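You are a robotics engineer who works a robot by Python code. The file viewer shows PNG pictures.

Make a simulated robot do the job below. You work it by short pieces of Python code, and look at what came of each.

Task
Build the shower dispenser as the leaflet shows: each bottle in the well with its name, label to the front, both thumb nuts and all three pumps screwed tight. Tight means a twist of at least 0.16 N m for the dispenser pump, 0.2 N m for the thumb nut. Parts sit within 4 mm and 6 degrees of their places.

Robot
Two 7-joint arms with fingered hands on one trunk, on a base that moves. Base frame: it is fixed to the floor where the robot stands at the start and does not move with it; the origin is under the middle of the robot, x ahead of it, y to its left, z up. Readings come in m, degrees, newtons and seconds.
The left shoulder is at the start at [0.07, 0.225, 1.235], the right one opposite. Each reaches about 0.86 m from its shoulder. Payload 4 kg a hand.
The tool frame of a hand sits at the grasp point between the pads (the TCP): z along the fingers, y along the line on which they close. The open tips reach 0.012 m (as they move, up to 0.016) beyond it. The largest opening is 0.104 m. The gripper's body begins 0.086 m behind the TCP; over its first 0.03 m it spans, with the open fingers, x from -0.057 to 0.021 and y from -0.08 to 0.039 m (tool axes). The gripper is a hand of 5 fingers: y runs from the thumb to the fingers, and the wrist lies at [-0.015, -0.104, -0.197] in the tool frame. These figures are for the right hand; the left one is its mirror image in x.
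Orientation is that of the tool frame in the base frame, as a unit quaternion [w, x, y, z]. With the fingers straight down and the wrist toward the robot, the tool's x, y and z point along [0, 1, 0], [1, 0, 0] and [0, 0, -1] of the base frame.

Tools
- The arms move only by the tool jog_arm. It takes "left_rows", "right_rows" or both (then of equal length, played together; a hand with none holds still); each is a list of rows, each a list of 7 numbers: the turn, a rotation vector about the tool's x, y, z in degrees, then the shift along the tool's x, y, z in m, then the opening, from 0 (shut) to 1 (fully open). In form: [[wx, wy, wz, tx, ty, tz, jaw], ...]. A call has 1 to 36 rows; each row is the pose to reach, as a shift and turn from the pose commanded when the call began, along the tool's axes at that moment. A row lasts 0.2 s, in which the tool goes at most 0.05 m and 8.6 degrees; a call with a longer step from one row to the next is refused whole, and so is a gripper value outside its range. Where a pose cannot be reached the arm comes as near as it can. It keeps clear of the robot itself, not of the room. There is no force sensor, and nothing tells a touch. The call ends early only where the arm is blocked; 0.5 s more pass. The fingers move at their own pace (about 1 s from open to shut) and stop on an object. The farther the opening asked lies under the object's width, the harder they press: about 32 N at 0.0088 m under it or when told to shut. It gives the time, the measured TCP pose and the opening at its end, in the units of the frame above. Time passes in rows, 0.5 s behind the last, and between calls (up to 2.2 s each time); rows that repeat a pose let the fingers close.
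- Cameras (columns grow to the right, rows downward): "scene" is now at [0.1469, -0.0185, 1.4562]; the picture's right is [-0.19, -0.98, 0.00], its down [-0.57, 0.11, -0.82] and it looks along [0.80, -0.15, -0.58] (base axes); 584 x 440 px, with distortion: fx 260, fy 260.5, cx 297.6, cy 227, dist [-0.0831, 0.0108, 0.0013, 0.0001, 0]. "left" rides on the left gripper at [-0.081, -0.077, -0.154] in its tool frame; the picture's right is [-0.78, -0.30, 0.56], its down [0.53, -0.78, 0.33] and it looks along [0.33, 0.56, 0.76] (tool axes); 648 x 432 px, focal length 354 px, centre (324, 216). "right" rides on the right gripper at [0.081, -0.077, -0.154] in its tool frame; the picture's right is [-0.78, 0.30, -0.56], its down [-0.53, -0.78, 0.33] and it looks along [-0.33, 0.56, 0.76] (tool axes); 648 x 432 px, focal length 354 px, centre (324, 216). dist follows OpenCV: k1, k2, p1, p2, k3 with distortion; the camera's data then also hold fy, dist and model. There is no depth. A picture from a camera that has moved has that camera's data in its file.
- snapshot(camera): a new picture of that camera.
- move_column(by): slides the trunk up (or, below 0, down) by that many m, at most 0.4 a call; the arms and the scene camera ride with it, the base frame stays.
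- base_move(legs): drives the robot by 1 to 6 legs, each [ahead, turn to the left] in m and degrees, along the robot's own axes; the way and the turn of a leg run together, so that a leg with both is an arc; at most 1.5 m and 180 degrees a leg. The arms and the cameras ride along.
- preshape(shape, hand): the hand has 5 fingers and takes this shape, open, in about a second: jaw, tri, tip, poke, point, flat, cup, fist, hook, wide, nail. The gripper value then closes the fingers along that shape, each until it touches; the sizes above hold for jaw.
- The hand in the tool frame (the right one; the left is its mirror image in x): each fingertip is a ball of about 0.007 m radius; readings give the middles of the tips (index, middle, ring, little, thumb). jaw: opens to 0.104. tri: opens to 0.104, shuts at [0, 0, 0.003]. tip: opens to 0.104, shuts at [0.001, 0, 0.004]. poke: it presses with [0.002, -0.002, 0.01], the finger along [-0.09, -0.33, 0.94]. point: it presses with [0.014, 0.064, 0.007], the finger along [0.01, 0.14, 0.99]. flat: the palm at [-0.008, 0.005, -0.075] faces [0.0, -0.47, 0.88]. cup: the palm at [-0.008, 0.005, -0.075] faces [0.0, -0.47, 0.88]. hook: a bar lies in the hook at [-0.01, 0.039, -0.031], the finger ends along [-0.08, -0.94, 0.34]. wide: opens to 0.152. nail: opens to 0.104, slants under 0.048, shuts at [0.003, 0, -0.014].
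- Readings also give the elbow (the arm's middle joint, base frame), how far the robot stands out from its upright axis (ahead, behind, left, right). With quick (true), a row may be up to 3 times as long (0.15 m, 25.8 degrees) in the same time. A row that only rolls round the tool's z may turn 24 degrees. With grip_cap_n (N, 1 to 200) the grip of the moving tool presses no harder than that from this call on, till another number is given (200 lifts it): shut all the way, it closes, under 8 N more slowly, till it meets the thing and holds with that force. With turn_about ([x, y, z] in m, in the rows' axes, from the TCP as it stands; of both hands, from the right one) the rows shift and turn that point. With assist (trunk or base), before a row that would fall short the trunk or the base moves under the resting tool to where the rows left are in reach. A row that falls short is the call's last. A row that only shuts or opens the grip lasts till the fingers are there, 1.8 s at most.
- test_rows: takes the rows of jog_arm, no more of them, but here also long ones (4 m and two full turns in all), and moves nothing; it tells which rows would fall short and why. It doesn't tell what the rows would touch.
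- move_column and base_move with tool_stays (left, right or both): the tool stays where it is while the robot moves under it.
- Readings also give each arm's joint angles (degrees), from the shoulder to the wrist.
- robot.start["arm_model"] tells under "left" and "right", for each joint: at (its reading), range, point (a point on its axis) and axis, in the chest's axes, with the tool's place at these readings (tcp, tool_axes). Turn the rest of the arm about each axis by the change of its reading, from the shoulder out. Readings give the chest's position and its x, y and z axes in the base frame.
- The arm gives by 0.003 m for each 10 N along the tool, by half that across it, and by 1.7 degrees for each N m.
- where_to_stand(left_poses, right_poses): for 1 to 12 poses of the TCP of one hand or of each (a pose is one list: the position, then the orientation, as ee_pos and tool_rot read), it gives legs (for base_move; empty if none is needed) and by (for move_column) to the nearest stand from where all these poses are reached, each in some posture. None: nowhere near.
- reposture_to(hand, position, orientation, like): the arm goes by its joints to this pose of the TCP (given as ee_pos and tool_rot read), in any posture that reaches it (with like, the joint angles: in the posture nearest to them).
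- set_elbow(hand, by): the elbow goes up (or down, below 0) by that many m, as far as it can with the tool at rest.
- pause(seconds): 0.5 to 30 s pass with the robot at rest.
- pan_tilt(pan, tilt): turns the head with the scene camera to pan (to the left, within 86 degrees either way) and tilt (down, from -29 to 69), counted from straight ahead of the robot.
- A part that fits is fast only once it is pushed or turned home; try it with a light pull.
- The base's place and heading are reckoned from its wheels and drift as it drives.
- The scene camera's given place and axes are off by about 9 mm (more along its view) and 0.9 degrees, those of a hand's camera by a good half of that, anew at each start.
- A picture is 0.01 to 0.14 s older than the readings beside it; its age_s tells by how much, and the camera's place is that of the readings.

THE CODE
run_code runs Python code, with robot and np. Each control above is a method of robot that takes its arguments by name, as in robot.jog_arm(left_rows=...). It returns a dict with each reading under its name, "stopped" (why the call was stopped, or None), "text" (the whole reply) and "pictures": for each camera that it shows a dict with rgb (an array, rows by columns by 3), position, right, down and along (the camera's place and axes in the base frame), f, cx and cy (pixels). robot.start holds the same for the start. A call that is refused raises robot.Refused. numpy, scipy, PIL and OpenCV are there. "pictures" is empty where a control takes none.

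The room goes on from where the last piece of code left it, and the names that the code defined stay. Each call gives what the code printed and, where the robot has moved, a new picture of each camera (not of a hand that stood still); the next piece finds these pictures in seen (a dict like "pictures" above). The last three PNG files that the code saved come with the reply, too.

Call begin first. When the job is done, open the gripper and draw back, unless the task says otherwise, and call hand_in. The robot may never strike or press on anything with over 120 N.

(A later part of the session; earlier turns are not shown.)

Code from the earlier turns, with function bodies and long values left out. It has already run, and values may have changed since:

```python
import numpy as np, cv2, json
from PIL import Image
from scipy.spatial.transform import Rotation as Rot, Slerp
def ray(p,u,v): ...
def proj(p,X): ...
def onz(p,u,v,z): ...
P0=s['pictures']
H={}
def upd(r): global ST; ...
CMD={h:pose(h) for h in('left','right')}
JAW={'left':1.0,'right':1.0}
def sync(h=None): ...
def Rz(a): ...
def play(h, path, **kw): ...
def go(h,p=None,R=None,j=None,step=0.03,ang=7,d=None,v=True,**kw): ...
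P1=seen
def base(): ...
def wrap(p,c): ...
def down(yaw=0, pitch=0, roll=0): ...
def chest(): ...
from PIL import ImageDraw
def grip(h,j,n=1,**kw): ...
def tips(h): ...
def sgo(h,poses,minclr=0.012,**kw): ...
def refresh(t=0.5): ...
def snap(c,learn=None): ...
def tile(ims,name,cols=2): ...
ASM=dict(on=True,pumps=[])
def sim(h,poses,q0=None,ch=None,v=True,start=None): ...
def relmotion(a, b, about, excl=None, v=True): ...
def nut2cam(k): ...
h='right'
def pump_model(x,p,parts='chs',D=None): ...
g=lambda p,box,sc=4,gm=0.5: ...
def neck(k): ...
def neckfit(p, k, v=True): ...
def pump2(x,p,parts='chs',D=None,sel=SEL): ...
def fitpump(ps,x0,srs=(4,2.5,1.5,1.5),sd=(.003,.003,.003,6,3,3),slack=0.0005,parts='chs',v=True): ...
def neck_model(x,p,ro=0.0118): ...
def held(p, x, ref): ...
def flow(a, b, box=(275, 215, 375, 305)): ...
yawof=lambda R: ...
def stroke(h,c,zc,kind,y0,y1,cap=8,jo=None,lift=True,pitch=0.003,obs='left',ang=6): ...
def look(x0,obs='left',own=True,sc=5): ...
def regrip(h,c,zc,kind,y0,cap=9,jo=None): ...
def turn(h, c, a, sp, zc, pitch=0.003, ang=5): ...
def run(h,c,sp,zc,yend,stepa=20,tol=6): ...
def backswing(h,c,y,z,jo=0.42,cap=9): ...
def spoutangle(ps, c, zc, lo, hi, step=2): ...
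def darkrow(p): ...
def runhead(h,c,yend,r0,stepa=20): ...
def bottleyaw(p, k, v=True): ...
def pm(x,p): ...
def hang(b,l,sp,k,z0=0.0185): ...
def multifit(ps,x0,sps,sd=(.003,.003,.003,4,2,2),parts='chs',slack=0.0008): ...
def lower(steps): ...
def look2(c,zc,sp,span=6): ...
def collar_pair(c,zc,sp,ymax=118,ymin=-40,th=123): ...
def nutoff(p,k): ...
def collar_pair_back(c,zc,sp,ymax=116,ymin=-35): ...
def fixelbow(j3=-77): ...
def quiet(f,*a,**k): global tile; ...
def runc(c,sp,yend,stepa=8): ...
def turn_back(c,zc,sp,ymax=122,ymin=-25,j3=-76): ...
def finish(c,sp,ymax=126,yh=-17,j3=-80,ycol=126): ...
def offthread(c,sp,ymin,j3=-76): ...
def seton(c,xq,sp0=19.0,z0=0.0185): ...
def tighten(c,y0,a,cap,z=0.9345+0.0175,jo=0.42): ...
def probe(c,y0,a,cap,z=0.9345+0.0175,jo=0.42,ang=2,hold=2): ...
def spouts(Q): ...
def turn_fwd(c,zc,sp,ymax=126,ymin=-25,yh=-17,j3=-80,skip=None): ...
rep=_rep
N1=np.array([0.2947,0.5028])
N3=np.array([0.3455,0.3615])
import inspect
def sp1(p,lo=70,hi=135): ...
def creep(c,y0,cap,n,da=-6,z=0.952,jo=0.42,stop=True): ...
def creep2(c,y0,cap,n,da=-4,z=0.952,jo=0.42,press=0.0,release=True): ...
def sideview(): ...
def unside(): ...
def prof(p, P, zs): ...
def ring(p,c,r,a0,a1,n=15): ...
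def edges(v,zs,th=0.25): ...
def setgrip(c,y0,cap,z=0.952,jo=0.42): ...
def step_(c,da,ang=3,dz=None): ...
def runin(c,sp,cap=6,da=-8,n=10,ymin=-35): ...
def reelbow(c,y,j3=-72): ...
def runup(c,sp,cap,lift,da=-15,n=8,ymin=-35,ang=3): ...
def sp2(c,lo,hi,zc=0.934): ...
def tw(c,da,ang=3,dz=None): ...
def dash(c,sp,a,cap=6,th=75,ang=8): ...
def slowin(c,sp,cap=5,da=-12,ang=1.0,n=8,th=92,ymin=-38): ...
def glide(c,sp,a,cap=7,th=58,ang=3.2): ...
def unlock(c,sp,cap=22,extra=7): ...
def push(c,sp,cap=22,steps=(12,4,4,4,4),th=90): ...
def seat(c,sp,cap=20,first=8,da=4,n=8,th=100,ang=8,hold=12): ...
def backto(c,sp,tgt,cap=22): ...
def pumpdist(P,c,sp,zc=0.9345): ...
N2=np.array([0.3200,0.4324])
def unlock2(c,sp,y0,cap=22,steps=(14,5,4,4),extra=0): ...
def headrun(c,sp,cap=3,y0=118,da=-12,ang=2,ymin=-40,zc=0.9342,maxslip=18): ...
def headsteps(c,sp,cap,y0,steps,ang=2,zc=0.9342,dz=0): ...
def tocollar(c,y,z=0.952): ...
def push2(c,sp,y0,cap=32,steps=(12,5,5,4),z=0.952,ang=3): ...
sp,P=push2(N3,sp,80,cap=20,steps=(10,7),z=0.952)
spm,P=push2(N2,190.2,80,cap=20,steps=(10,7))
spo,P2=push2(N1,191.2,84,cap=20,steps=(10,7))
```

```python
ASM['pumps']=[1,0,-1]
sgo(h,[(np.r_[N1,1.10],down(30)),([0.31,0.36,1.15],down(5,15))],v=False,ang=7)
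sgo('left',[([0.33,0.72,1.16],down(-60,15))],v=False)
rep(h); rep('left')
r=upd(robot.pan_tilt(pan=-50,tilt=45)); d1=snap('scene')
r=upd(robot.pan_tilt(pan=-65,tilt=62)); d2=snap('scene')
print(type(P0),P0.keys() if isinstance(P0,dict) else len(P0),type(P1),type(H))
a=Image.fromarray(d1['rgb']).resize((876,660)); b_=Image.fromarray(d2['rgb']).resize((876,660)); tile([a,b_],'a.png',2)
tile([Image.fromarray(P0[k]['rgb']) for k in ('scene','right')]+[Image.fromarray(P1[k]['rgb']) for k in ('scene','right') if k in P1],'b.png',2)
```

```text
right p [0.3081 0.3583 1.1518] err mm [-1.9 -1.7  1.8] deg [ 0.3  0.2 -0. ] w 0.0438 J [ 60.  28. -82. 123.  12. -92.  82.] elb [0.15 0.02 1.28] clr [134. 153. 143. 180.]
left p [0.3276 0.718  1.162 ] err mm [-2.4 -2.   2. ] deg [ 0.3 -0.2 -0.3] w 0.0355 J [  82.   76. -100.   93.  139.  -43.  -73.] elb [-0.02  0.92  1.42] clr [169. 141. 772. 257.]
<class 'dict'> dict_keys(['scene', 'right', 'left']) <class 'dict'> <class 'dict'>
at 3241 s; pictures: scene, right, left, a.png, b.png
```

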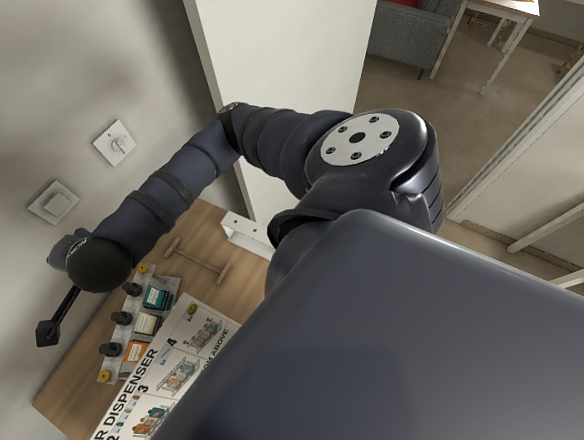

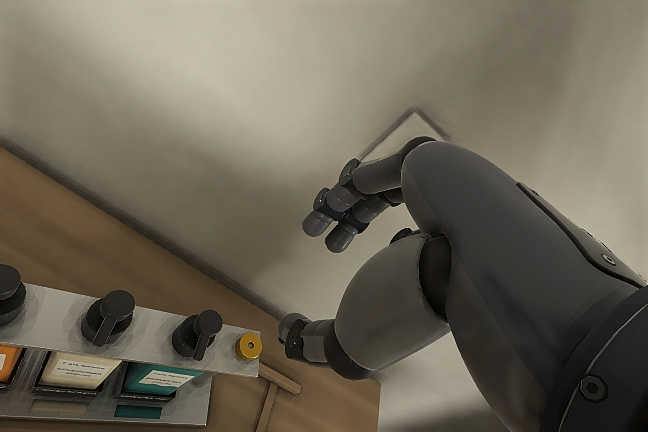

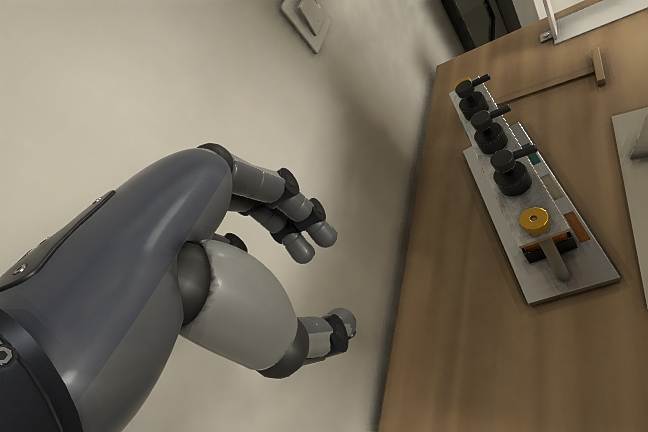

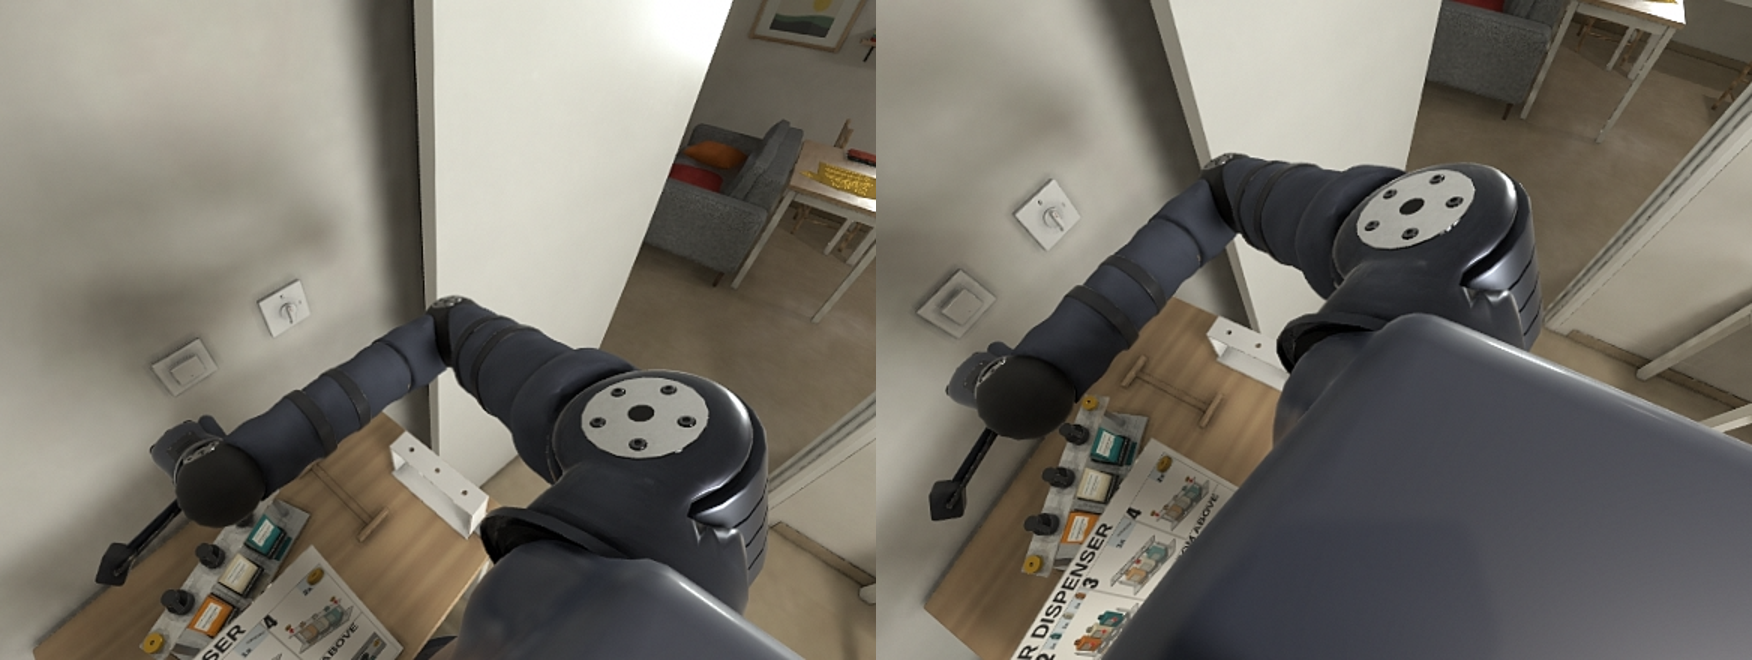

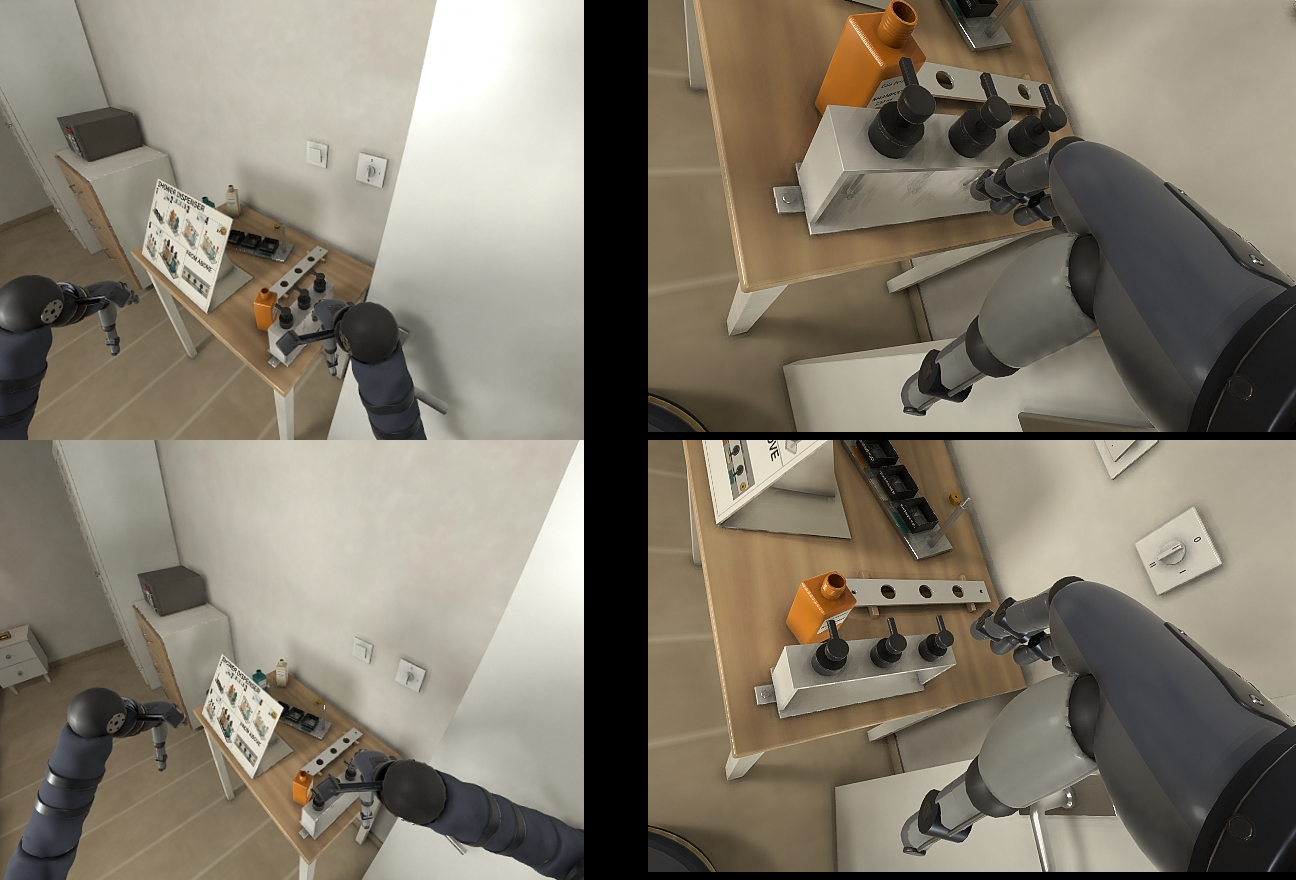

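```python
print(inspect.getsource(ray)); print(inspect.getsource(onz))
w0s=wrap(P0['scene'],'scene'); w0r=wrap(P0['right'],'right'); w1s=wrap(P1['scene'],'scene'); w1r=wrap(P1['right'],'right')
def bearing(p,pts):
    out=[]
    for q in pts:
        X=onz(p,q,0.0) ; d=X[:2]-p['position'][:2]; out.append(np.degrees(np.arctan2(d[1],d[0])))
    return p['position'][:2].round(4),np.round(out,2)
print('foot0',onz(w0r,(135,364),0.01),'foot1',onz(w1r,(188,347),0.01))
print('edge0',bearing(w0s,[(402,150),(376,270)]),'edge1',bearing(w1s,[(502,160),(450,272)]))
tile([g(w0s,(340,100,460,300),4),g(w1s,(420,120,540,320),4),g(w0r,(100,320,220,432),4),g(w1r,(150,310,270,422),4)],'a.png',4)
tile([g(d1,(250,20,330,220),4),g(d1,(380,20,500,250),3.5),g(d1,(260,240,380,350),4)],'b.png',3)
```

```text
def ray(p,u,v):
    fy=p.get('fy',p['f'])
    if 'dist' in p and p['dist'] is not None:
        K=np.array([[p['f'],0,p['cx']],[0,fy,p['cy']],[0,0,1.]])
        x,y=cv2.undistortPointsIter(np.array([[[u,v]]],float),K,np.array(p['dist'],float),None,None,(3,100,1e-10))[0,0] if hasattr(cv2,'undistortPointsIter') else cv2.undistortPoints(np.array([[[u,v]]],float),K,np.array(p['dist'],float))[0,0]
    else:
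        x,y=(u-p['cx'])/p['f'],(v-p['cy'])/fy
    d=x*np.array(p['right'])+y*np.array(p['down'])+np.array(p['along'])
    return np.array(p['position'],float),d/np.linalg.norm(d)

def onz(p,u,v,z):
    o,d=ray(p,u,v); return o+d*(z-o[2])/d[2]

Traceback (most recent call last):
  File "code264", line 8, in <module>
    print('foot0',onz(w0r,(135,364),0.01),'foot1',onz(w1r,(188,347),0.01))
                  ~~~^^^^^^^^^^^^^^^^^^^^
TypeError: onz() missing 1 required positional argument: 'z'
at 3241 s; pictures: none, as the robot has not moved
```

```python
def bearing(p,pts):
    out=[]
    for q in pts:
        o,d=ray(p,*q); out.append(np.degrees(np.arctan2(d[1],d[0])))
    return p['position'][:2].round(4),np.round(out,2)
print('foot0',onz(w0r,135,364,0.01),'foot1',onz(w1r,188,347,0.01))
print('edge0',bearing(w0s,[(402,150),(376,270)]),'edge1',bearing(w1s,[(502,160),(450,272)]))
print('edge0 r',bearing(w0r,[(135,364),(149,430)]),'edge1 r',bearing(w1r,[(188,347),(192,430)]))
print('now near corner',bearing(d1,[(289,60),(290,180),(292,290)]),'far corner',bearing(d1,[(276,60),(280,180)]),'hinge side',bearing(d1,[(480,20),(440,130),(404,228)]))
print('floor line',onz(d1,322,324,0.01),onz(d1,345,306,0.01))
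tile([g(w0s,(340,100,460,300),3),g(w1s,(420,120,540,320),3),g(w0r,(100,320,220,432),4),g(w1r,(150,310,270,422),4)],'a.png',4)
tile([g(d1,(250,20,330,220),3),g(d1,(380,20,500,250),3),g(d1,(260,240,380,350),4)],'b.png',3)
```

```text
foot0 [ 0.118  -0.0982  0.01  ] foot1 [ 0.3055 -0.1036  0.01  ]
edge0 (array([-0.188 , -0.1831]), array([16.61, 16.21])) edge1 (array([-0.2013, -0.1697]), array([9.43, 9.79]))
edge0 r (array([-0.0351, -0.0637]), array([-12.71, -51.33])) edge1 r (array([-0.0361, -0.0626]), array([ -6.84, -43.35]))
now near corner (array([-0.0779,  0.3145]), array([-48.  , -47.66, -47.37])) far corner (array([-0.0779,  0.3145]), array([-45.48, -45.02])) hinge side (array([-0.0779,  0.3145]), array([-79.93, -79.8 , -80.19]))
floor line [ 0.2773 -0.3495  0.01  ] [ 0.2335 -0.5538  0.01  ]
at 3241 s; pictures: a.png, b.png
```

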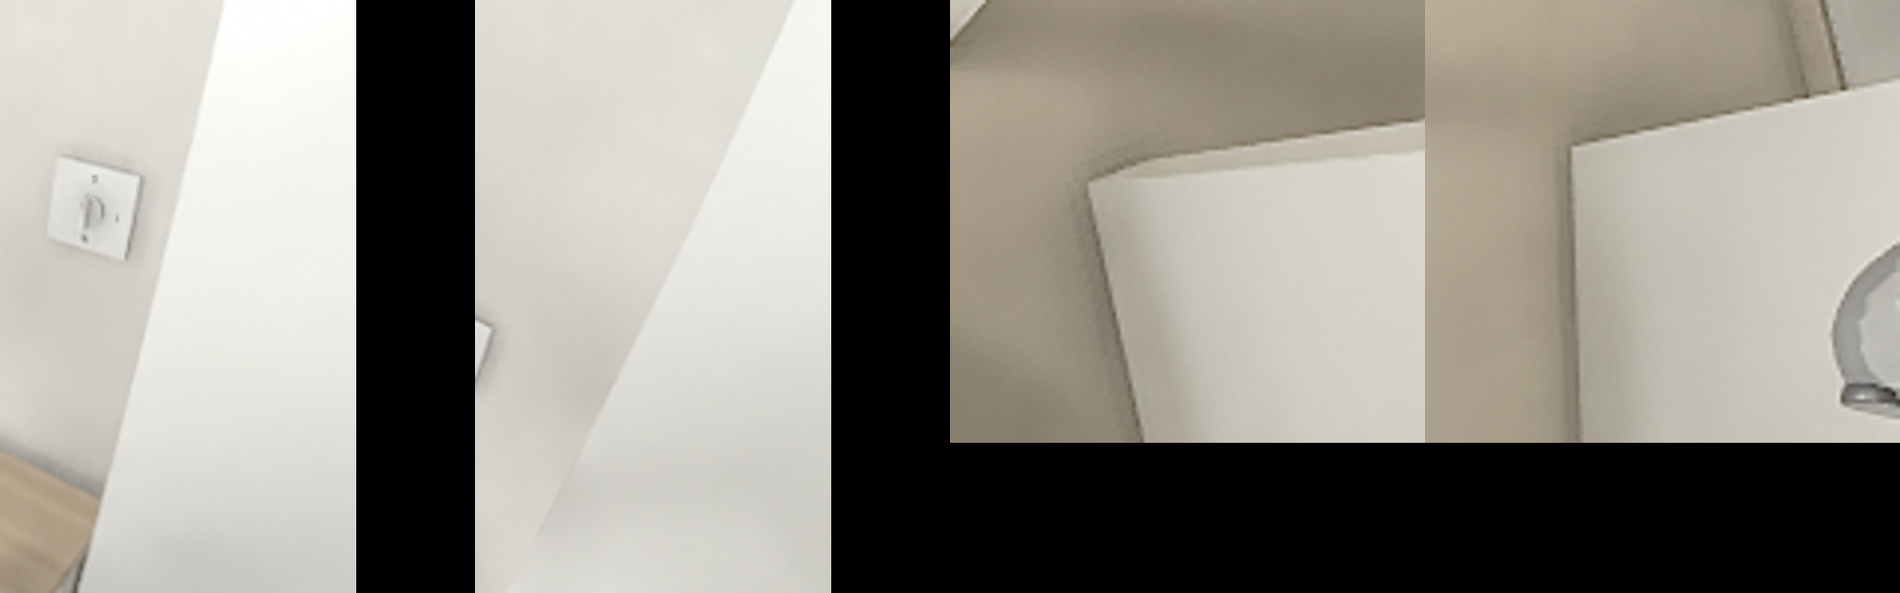

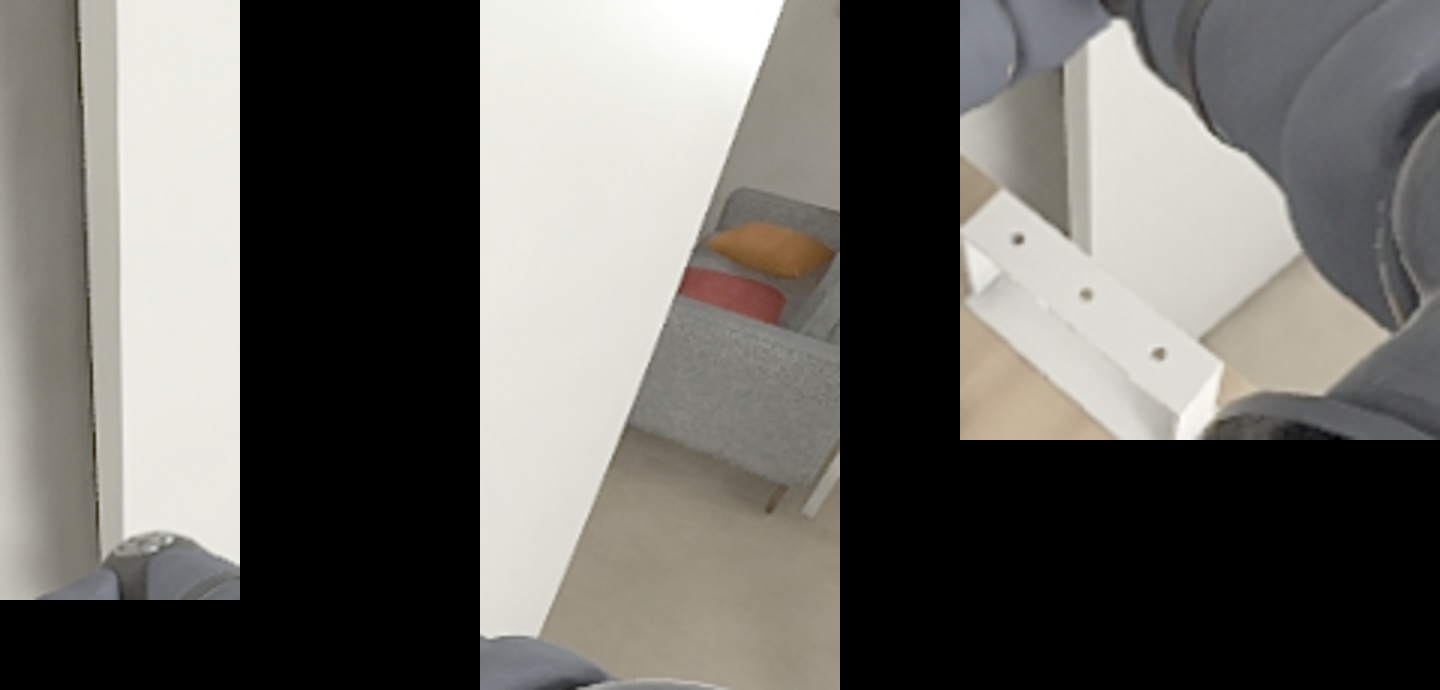

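```python
HG=np.array([0.15,-0.95])
def Rx(a): return Rot.from_euler('x',a,degrees=True).as_matrix()
def doorR(yaw,roll): return Rz(yaw)@Rx(-roll)@down(0)
print(doorR(0,90).round(2))
def doorpose(a,inside=0.025,z=1.2,roll=70,dyaw=0):
    # a: turn of the leaf from where it stands now (counter-clockwise closes it toward the robot)
    e=np.array([0.300,-0.104]); u=(e-HG)/np.linalg.norm(e-HG); n=np.array([u[1],-u[0]])
    p=np.r_[e+0.02*n-inside*u-HG,0]; y0=np.degrees(np.arctan2(n[1],n[0]))
    return np.r_[HG,z]+Rz(a)@p, doorR(y0+a+dyaw,roll)
for z in (1.15,1.25):
  for roll in (55,75):
    print('z',z,'roll',roll)
    seq=[([0.30,0.22,z+0.02],doorR(0,25)),doorpose(0,-0.10,z,roll),doorpose(0,0.025,z,roll),doorpose(6,0.025,z,roll),doorpose(12.3,0.025,z,roll),doorpose(12.3,-0.07,z,roll)]
    o=sim(h,seq,v=False)
    for (p,R),x in zip(seq,o): print('  ',np.round(p,3),x[0].round(0),'e %.4f'%x[1],'elb',x[2][3].round(2),(x[3]*1000).round(0))
```

```text
[[ 0.  1.  0.]
 [ 0.  0. -1.]
 [-1.  0. -0.]]
z 1.15 roll 55
   [0.3  0.22 1.17] [  68.   36.  -81.  122.   30. -110.   66.] e 0.0000 elb [ 0.15 -0.02  1.33] [136. 140. 121. 178.]
   [ 0.337 -0.009  1.15 ] [  71.   52.  -95.  108.   17. -106.   49.] e 0.0000 elb [ 0.09 -0.09  1.36] [165.  92.  95. 221.]
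   [ 0.315 -0.132  1.15 ] [ 71.  70. -96. 108.  14. -89.  45.] e 0.0000 elb [ 0.01 -0.14  1.39] [194. 101.   0. 242.]
   [ 0.229 -0.119  1.15 ] [  67.   82. -100.  127.    6.  -89.   49.] e 0.0000 elb [-0.06 -0.17  1.41] [238. 172.  -1. 323.]
   [ 0.137 -0.116  1.15 ] [  63.   97. -109.  141.   -9.  -84.   53.] e 0.0047 elb [-0.14 -0.17  1.44] [241. 254.  34. 366.]
   [ 0.134 -0.021  1.15 ] [  58.   72. -108.  141.   -6. -112.   58.] e 0.0360 elb [-0.01 -0.15  1.36] [168. 277. 100. 337.]
z 1.15 roll 75
   [0.3  0.22 1.17] [  68.   36.  -81.  122.   30. -110.   66.] e 0.0000 elb [ 0.15 -0.02  1.33] [136. 140. 121. 178.]
   [ 0.337 -0.009  1.15 ] [  87.   37. -127.  100.   25. -112.   58.] e 0.0000 elb [ 0.16 -0.03  1.41] [131.  91.  94. 179.]
   [ 0.315 -0.132  1.15 ] [  92.   54. -135.  103.   16.  -99.   56.] e 0.0000 elb [ 0.09 -0.1   1.43] [171.  97.   0. 203.]
   [ 0.229 -0.119  1.15 ] [  94.   64. -143.  122.    3. -107.   59.] e 0.0000 elb [ 0.04 -0.13  1.43] [220. 171.   5. 284.]
   [ 0.137 -0.116  1.15 ] [  84.   80. -144.  136.  -21. -109.   54.] e 0.0001 elb [-0.05 -0.16  1.41] [223. 252.  37. 332.]
   [ 0.134 -0.021  1.15 ] [  -8.   57.  -44.  140.  -47. -112.   15.] e 0.0002 elb [-0.13 -0.11  1.24] [174. 297. 115. 347.]
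z 1.25 roll 55
   [0.3  0.22 1.27] [  88.   36.  -84.  123.   50. -112.   69.] e 0.0000 elb [ 0.16 -0.02  1.43] [144. 149. 105. 192.]
   [ 0.337 -0.009  1.25 ] [  93.   54. -104.  114.   31. -109.   47.] e 0.0000 elb [ 0.1  -0.1   1.44] [247. 106.  95. 302.]
   [ 0.315 -0.132  1.25 ] [  95.   73. -106.  115.   25.  -93.   37.] e 0.0000 elb [-0.   -0.15  1.44] [258. 123.   0. 316.]
   [ 0.229 -0.119  1.25 ] [  95.   89. -108.  135.   19.  -93.   35.] e 0.0000 elb [-0.09 -0.17  1.43] [293. 172.  -1. 389.]
   [ 0.137 -0.116  1.25 ] [ 119.  110. -129.  141.   15.  -83.   17.] e 0.0508 elb [-0.19 -0.16  1.37] [296. 254.  34. 424.]
   [ 0.134 -0.021  1.25 ] [ 112.   65. -134.  141.   31. -110.   59.] e 0.0865 elb [ 0.03 -0.13  1.48] [214. 229.  52. 351.]
z 1.25 roll 75
   [0.3  0.22 1.27] [  88.   36.  -84.  123.   50. -112.   69.] e 0.0000 elb [ 0.16 -0.02  1.43] [144. 149. 105. 192.]
   [ 0.337 -0.009  1.25 ] [ 106.   38. -134.  110.   37. -112.   56.] e 0.0001 elb [ 0.15 -0.03  1.5 ] [201. 101.  94. 253.]
   [ 0.315 -0.132  1.25 ] [ 114.   57. -144.  112.   23. -100.   49.] e 0.0001 elb [ 0.07 -0.11  1.5 ] [216. 108.   0. 269.]
   [ 0.229 -0.119  1.25 ] [ 114.   74. -144.  133.    6. -107.   42.] e 0.0000 elb [-0.01 -0.15  1.46] [257. 171.   5. 351.]
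   [ 0.137 -0.116  1.25 ] [ 102.   90. -142.  141.  -16. -104.   36.] e 0.0429 elb [-0.1  -0.17  1.42] [260. 254.  37. 390.]
   [ 0.134 -0.021  1.25 ] [  -2.   44.  -32.  141.  -51. -112.   -9.] e 0.0620 elb [-0.11 -0.06  1.19] [164. 259.  73. 326.]
at 3241 s; pictures: none, as the robot has not moved
```

```python
c0,C0=chest()
for back,roll,dyaw,z in ((0.15,55,0,1.15),(0.15,55,15,1.15),(0.2,60,15,1.17)):
    print('back',back,'roll',roll,'dyaw',dyaw)
    seq=[([0.25,0.2,z+0.02],doorR(5,25)),doorpose(0,-0.10,z,roll,dyaw),doorpose(0,0.025,z,roll,dyaw),doorpose(6,0.025,z,roll,dyaw),doorpose(12.3,0.025,z,roll,dyaw),doorpose(12.3,-0.07,z,roll,dyaw)]
    o=sim(h,seq,v=False,ch=(c0-[back,0,0],C0),start=(CMD[h][0]-[back,0,0],CMD[h][1]))
    for (p,R),x in zip(seq,o): print('  ',np.round(p,3),x[0].round(0),'e %.4f'%x[1],'elb',x[2][3].round(2),(x[3]*1000).round(0))
print(list(H.keys()))
ims=[]
F=np.array([[x,y,0] for x in np.arange(-0.75,-0.39,0.05) for y in np.arange(0.05,0.76,0.05)])
for k,v in H.items():
    v=v['scene'] if isinstance(v,dict) and 'scene' in v else v
    p=wrap(v,'scene'); im=Image.fromarray(p['rgb']); d=ImageDraw.Draw(im)
    ok=((F-p['position'])@p['along'])/np.linalg.norm(F-p['position'],axis=1)>0.55
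    if ok.any():
        for u,w in proj(p,F[ok]): d.ellipse([u-1,w-1,u+1,w+1],fill=(255,0,0))
    ims.append(im)
tile(ims,'a.png',3)
```

```text
back 0.15 roll 55 dyaw 0
   [0.25 0.2  1.17] [ 73.  36. -82. 104.  32. -92.  52.] e 0.0000 elb [ 0.   -0.02  1.35] [ 74. 182. 252. 209.]
   [ 0.337 -0.009  1.15 ] [ 75.  34. -93.  69.  20. -87.  38.] e 0.0000 elb [ 0.01 -0.01  1.36] [157.  92.  95. 224.]
   [ 0.315 -0.132  1.15 ] [ 75.  48. -94.  71.  19. -76.  35.] e 0.0000 elb [-0.04 -0.07  1.37] [194. 101.   0. 242.]
   [ 0.229 -0.119  1.15 ] [ 73.  63. -96.  99.  15. -81.  40.] e 0.0000 elb [-0.1  -0.13  1.38] [238. 172.  -1. 323.]
   [ 0.137 -0.116  1.15 ] [ 70.  78. -99. 120.   7. -81.  44.] e 0.0000 elb [-0.18 -0.16  1.4 ] [241. 254.  34. 366.]
   [ 0.134 -0.021  1.15 ] [ 69.  65. -99. 125.   8. -99.  47.] e 0.0000 elb [-0.12 -0.13  1.37] [197. 298. 112. 371.]
back 0.15 roll 55 dyaw 15
   [0.25 0.2  1.17] [ 73.  36. -82. 104.  32. -92.  52.] e 0.0000 elb [ 0.   -0.02  1.35] [ 74. 182. 252. 209.]
   [ 0.337 -0.009  1.15 ] [ 75.  42. -94.  81.  16. -77.  34.] e 0.0000 elb [-0.02 -0.05  1.36] [151.  98.  88. 234.]
   [ 0.315 -0.132  1.15 ] [ 74.  56. -94.  81.  15. -64.  31.] e 0.0000 elb [-0.07 -0.1   1.38] [186. 113.  -2. 271.]
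   [ 0.229 -0.119  1.15 ] [ 72.  71. -96. 105.   9. -66.  35.] e 0.0000 elb [-0.14 -0.15  1.39] [261. 177.  -5. 355.]
   [ 0.137 -0.116  1.15 ] [  68.   86. -100.  123.   -1.  -63.   39.] e 0.0000 elb [-0.23 -0.17  1.42] [273. 261.  45. 408.]
   [ 0.134 -0.021  1.15 ] [  67.   74. -100.  130.   -0.  -83.   41.] e 0.0000 elb [-0.16 -0.15  1.39] [242. 303. 123. 377.]
back 0.2 roll 60 dyaw 15
   [0.25 0.2  1.19] [ 76.  32. -81.  93.  35. -88.  46.] e 0.0000 elb [-0.03  0.    1.37] [ 86. 183. 283. 228.]
   [ 0.337 -0.009  1.17 ] [ 77.  34. -95.  67.  15. -73.  30.] e 0.0000 elb [-0.04 -0.01  1.37] [157.  98.  88. 249.]
   [ 0.315 -0.132  1.17 ] [ 77.  48. -96.  68.  15. -61.  27.] e 0.0000 elb [-0.08 -0.07  1.38] [187. 112.  -2. 272.]
   [ 0.229 -0.119  1.17 ] [ 76.  64. -98.  96.   9. -67.  32.] e 0.0000 elb [-0.16 -0.13  1.39] [261. 178.  -5. 357.]
   [ 0.137 -0.116  1.17 ] [  73.   79. -100.  116.    1.  -66.   35.] e 0.0000 elb [-0.24 -0.16  1.41] [274. 261.  46. 409.]
   [ 0.134 -0.021  1.17 ] [  72.   68. -100.  123.    2.  -84.   36.] e 0.0000 elb [-0.18 -0.14  1.39] [243. 304. 125. 387.]
[(-70, 45), (60, 45), (0, 69), (0, 35)]
at 3241 s; pictures: a.png
```

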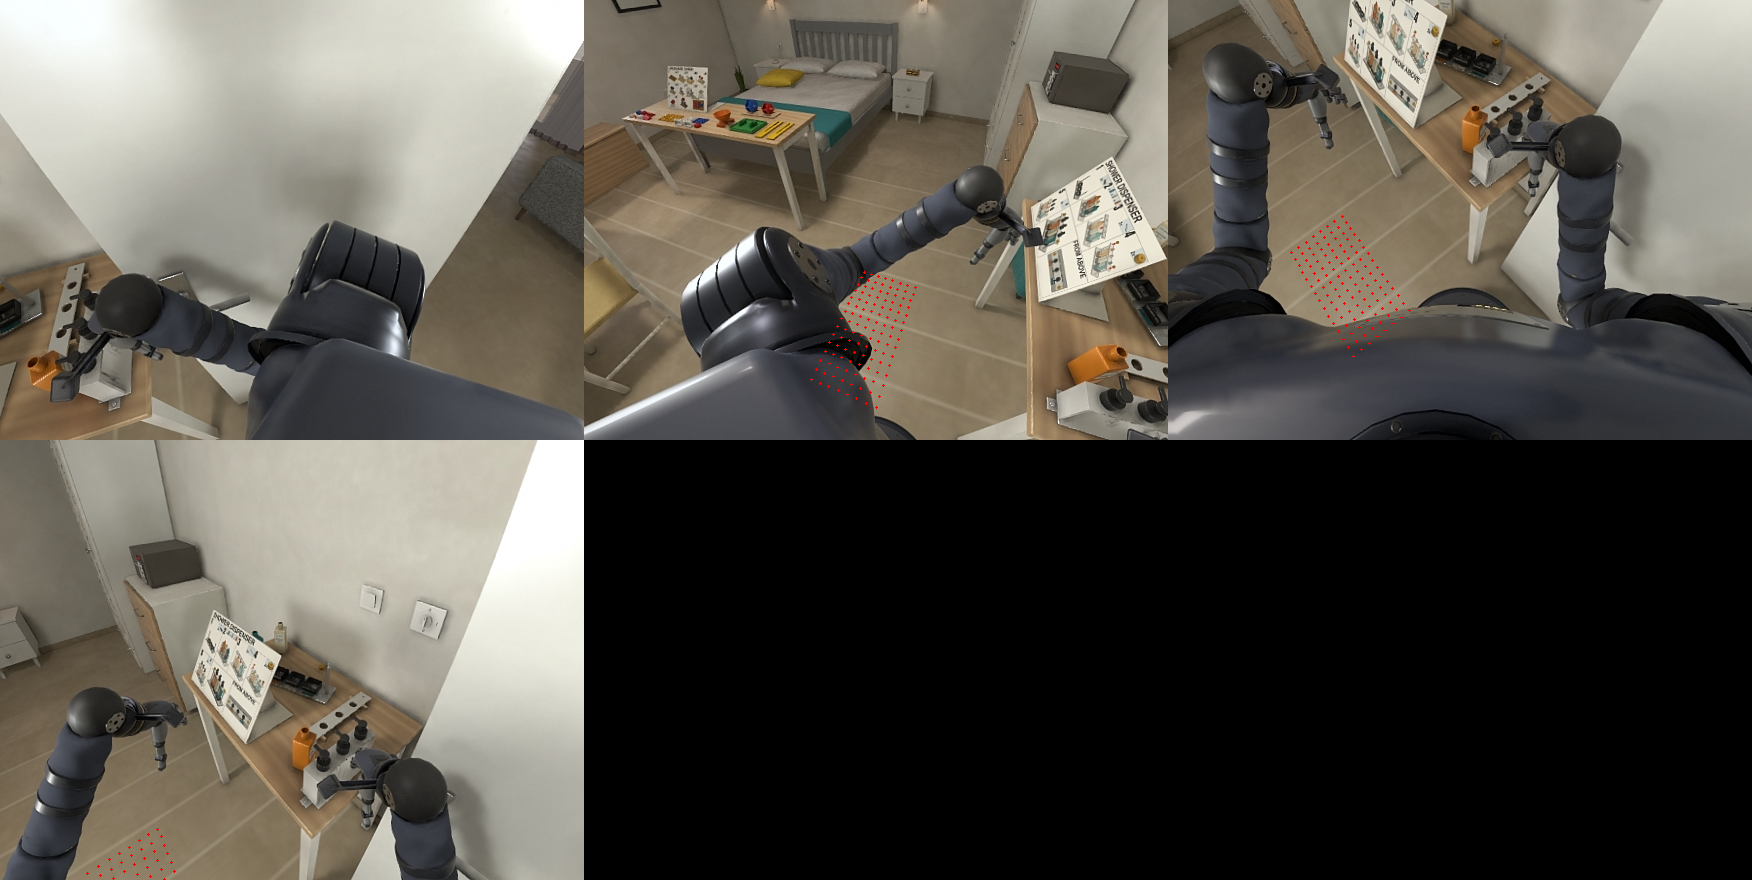

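```python
r=upd(robot.pan_tilt(pan=-25,tilt=45))
r=upd(robot.base_move(legs=[[-0.16,0]])); refresh(1.0); sync(); print(base()); rep(h); rep('left')
sgo(h,[([0.2,0.3,1.18],doorR(3,10)),([0.25,0.2,1.18],doorR(5,28))],step=0.02,ang=5)
upd(robot.preshape(shape='jaw',hand=h)); sync(h); JAW[h]=1.0; grip(h,1.0,n=2,grip_cap_n=5)
Z=1.18; RO=60; DY=8
sgo(h,[doorpose(0,-0.10,Z,RO,DY)],step=0.02,ang=5)
dr=snap(h); ds=snap('scene')
E=lambda e: np.array([[e[0],e[1],z] for z in np.arange(0.9,1.5,0.02)])
e1=np.array([0.300,-0.104]); e2=np.array([0.339,-0.111])
def mark(p,P,sc=1.5):
    im=Image.fromarray(p['rgb']).resize((int(p['rgb'].shape[1]*sc),int(p['rgb'].shape[0]*sc)),Image.BICUBIC); d=ImageDraw.Draw(im)
    ok=((P-p['position'])@p['along'])/np.linalg.norm(P-p['position'],axis=1)>0.5
    for u,w in proj(p,P[ok])*sc: d.ellipse([u-1,w-1,u+1,w+1],fill=(255,0,0))
    return im
tile([mark(p,np.vstack([E(e1),E(e2)])) for p in (dr,ds)],'a.png',2)
```

```text
(np.float64(-0.3460199969898091), np.float64(0.3835566077706548), np.float64(0.5000000000000071))
right p [0.1472 0.3568 1.1519] err mm [0. 0. 0.] deg [0. 0. 0.] w 0.0438 J [ 59.  28. -82. 123.  12. -92.  82.] elb [-0.01  0.02  1.28] clr [ 80. 312. 280. 226.]
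left p [0.168  0.7166 1.1616] err mm [0. 0. 0.] deg [0. 0. 0.] w 0.0355 J [  82.   76. -100.   93.  139.  -43.  -73.] elb [-0.19  0.92  1.41] clr [ 81. 300. 787. 273.]
right p [0.2003 0.2997 1.1811] err mm [ 0.3 -0.3  1.1] deg [0.  0.1 0.3] w 0.0438 J [ 69.  28. -74. 109.  35. -96.  64.] elb [0.01 0.02 1.33] clr [107. 248. 260. 219.]
right p [0.2509 0.2001 1.1826] err mm [0.9 0.1 2.6] deg [ 0.1  0.  -0.2] w 0.0438 J [ 73.  34. -81. 102.  31. -95.  50.] elb [-0.   -0.01  1.35] clr [162. 183. 257. 235.]
right p [ 0.3366 -0.0111  1.1774] err mm [-0.5 -2.  -2.6] deg [-0.1 -0.1  0.1] w 0.0954 J [ 76.  36. -94.  75.  16. -85.  32.] elb [-0.   -0.02  1.36] clr [178.  97.  89. 245.]
at 3253 s; pictures: scene, right, left, a.png
```

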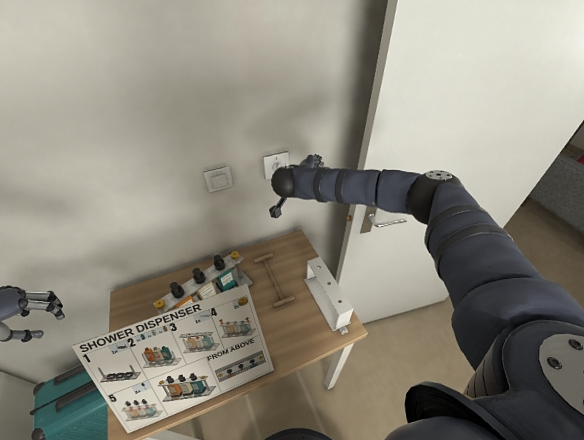

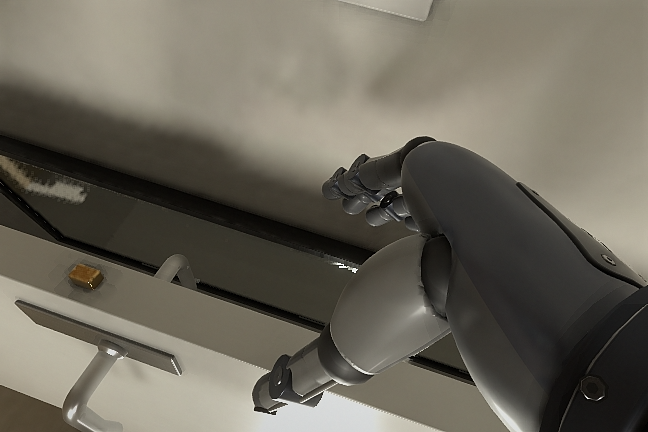

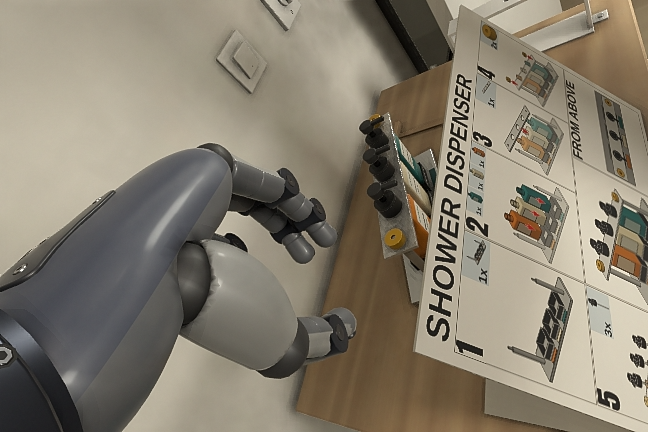

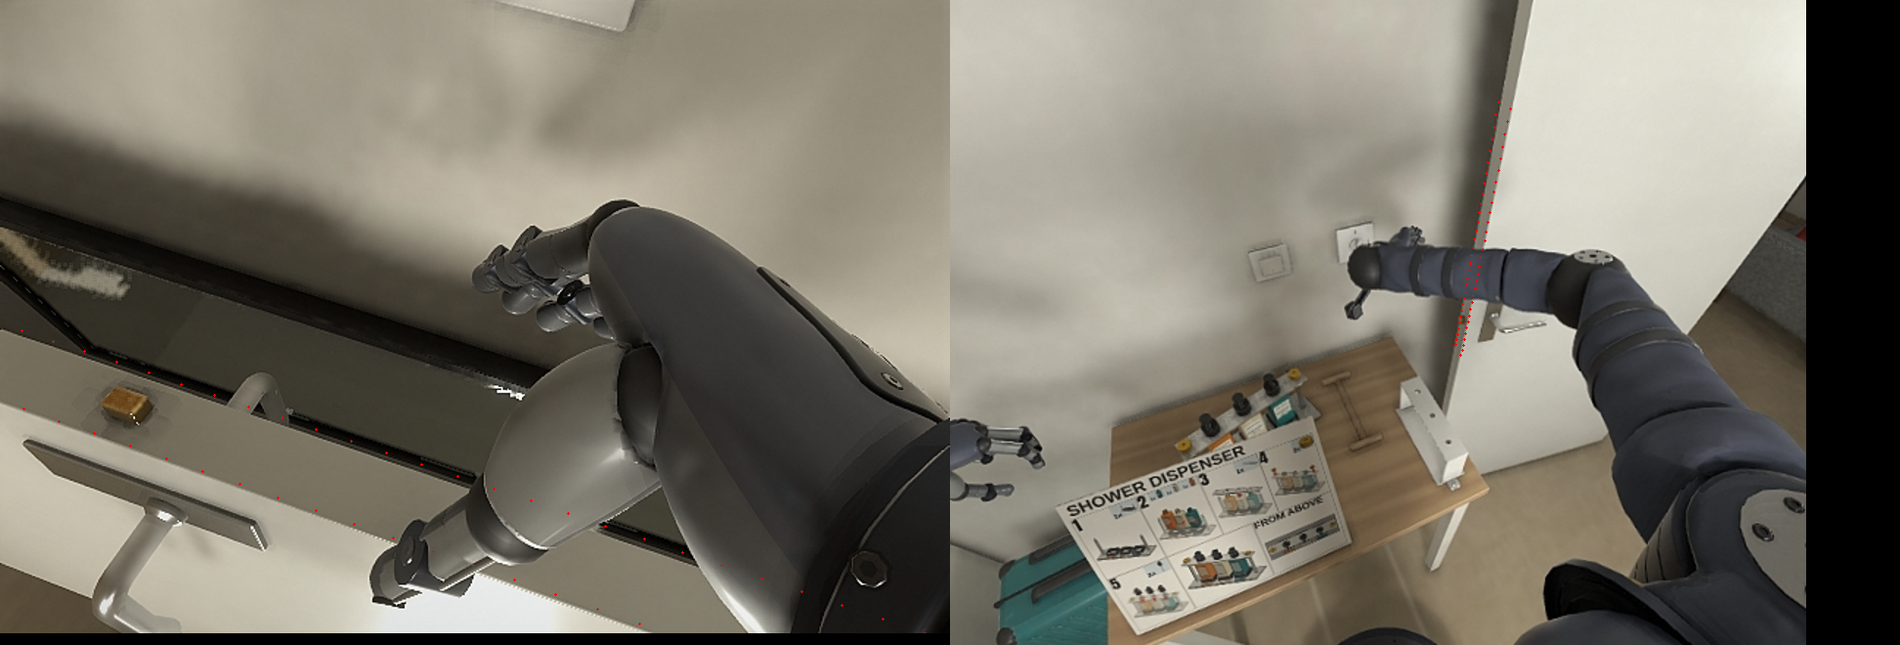

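```python
p,R=doorpose(0,-0.03,Z,RO,DY); go(h,p+[-0.002,0,0],R,step=0.012); s1=snap(h)
p,R=doorpose(0,0.02,Z,RO,DY); go(h,p+[-0.002,0,0],R,step=0.006); s2=snap(h)
grip(h,0.55,n=3,grip_cap_n=5); s3=snap(h); rep(h); print(tips(h).round(3))
tile([mark(p,np.vstack([E(e1),E(e2)]),1.2) for p in (s1,s2,s3)],'a.png',2)
```

```text
right p [ 0.3228 -0.0774  1.1783] err mm [-0.1  0.5 -1.7] deg [-0.1 -0.1  0.1] w 0.0954 J [ 76.  45. -94.  78.  15. -79.  31.] elb [-0.03 -0.06  1.37] clr [224. 131.  20. 299.]
right p [ 0.3159 -0.1273  1.1797] err mm [ 1.7 -0.1 -0.3] deg [-0.1 -0.1  0.1] w 0.0954 J [ 78.  51. -96.  78.  16. -74.  30.] elb [-0.06 -0.08  1.38] clr [261. 145.   1. 332.]
right p [ 0.3157 -0.1285  1.1797] err mm [ 1.5 -1.3 -0.3] deg [-0.1 -0.1  0.1] w 0.0566 J [ 78.  51. -96.  78.  16. -74.  30.] elb [-0.06 -0.08  1.38] clr [261. 145.   1. 332.]
[[ 0.006  0.036  0.004]
 [-0.011  0.036  0.004]
 [-0.028  0.036  0.   ]
 [-0.043  0.038 -0.012]
 [-0.    -0.037  0.004]]
at 3260 s; pictures: scene, right, a.png
```

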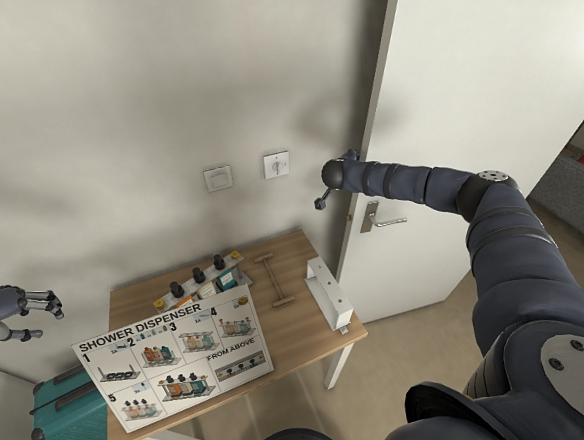

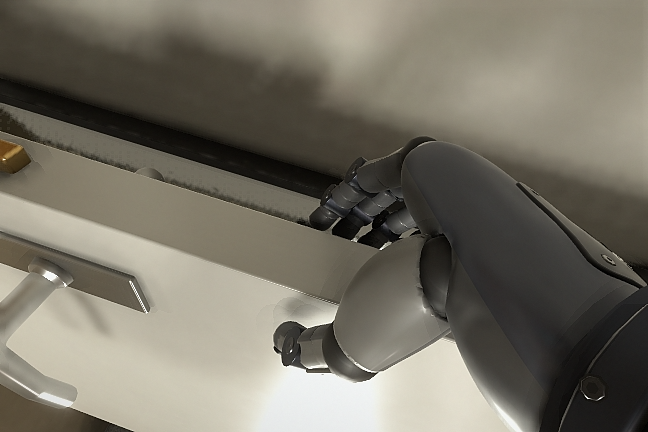

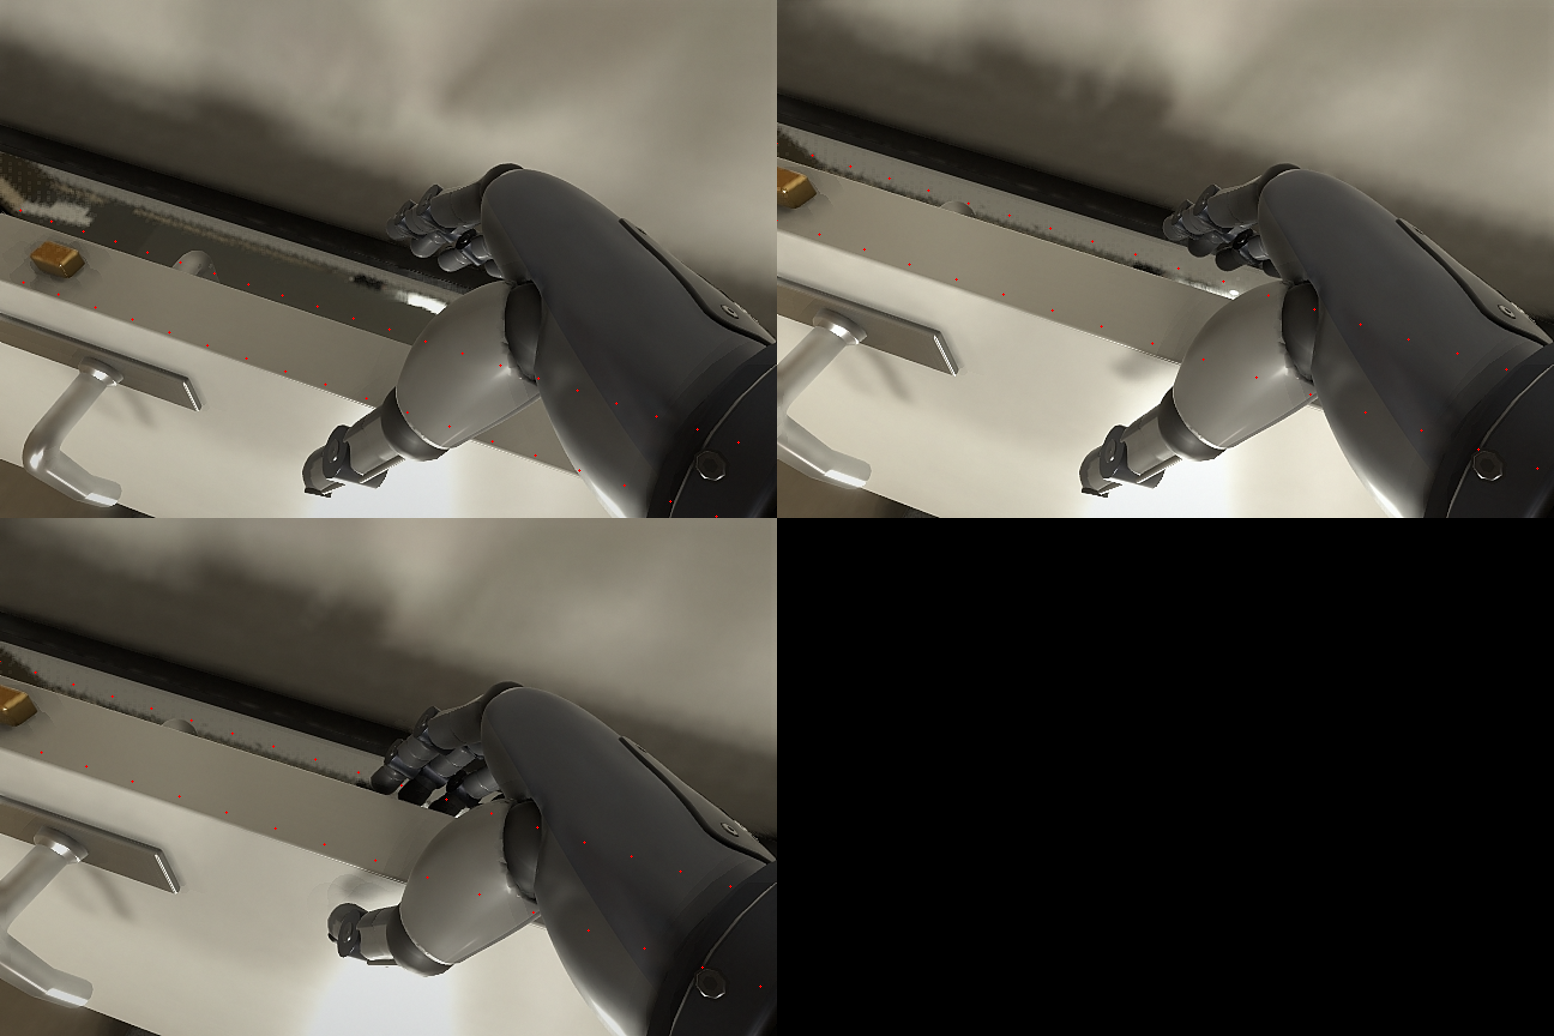

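```python
def dp(a,inside=0.026):
    p,R=doorpose(a,inside,Z,RO,DY); return p+[-0.003,0,0],R
go(h,*dp(0),step=0.003,v=False); grip(h,0.41,n=3,grip_cap_n=6); s4=snap(h); rep(h)
def pull(a0,a1,n):
    ts=[0.5-0.5*np.cos(np.pi*i/n) for i in range(1,n+1)]
    return play(h,[(*dp(a0+(a1-a0)*t),JAW[h]) for t in ts])
pull(0,3,16); s5=snap(h); rep(h); print(tips(h).round(3)); ds=snap('scene')
def Ea(a): return np.vstack([E((np.r_[HG,0]+Rz(a)@np.r_[e-HG,0])[:2]) for e in (e1,e2)])
tile([mark(s4,Ea(0),1.2),mark(s5,Ea(3),1.2),mark(ds,Ea(3),1.2)],'a.png',2)
```

```text
right p [ 0.3125 -0.135   1.1787] err mm [ 0.4 -1.9 -1.3] deg [-0.1 -0.1  0.1] w 0.0428 J [ 78.  52. -96.  78.  16. -73.  30.] elb [-0.06 -0.09  1.38] clr [265. 148.   3. 336.]
right p [ 0.2701 -0.1266  1.1788] err mm [ 0.9 -1.1 -1.2] deg [-0.1 -0.2 -0.1] w 0.0428 J [ 76.  59. -96.  91.  13. -76.  32.] elb [-0.09 -0.11  1.38] clr [253. 191.  -8. 352.]
[[ 0.007  0.03   0.003]
 [-0.011  0.027  0.005]
 [-0.028  0.028  0.   ]
 [-0.043  0.03  -0.012]
 [-0.    -0.029  0.002]]
at 3266 s; pictures: scene, right, a.png
```

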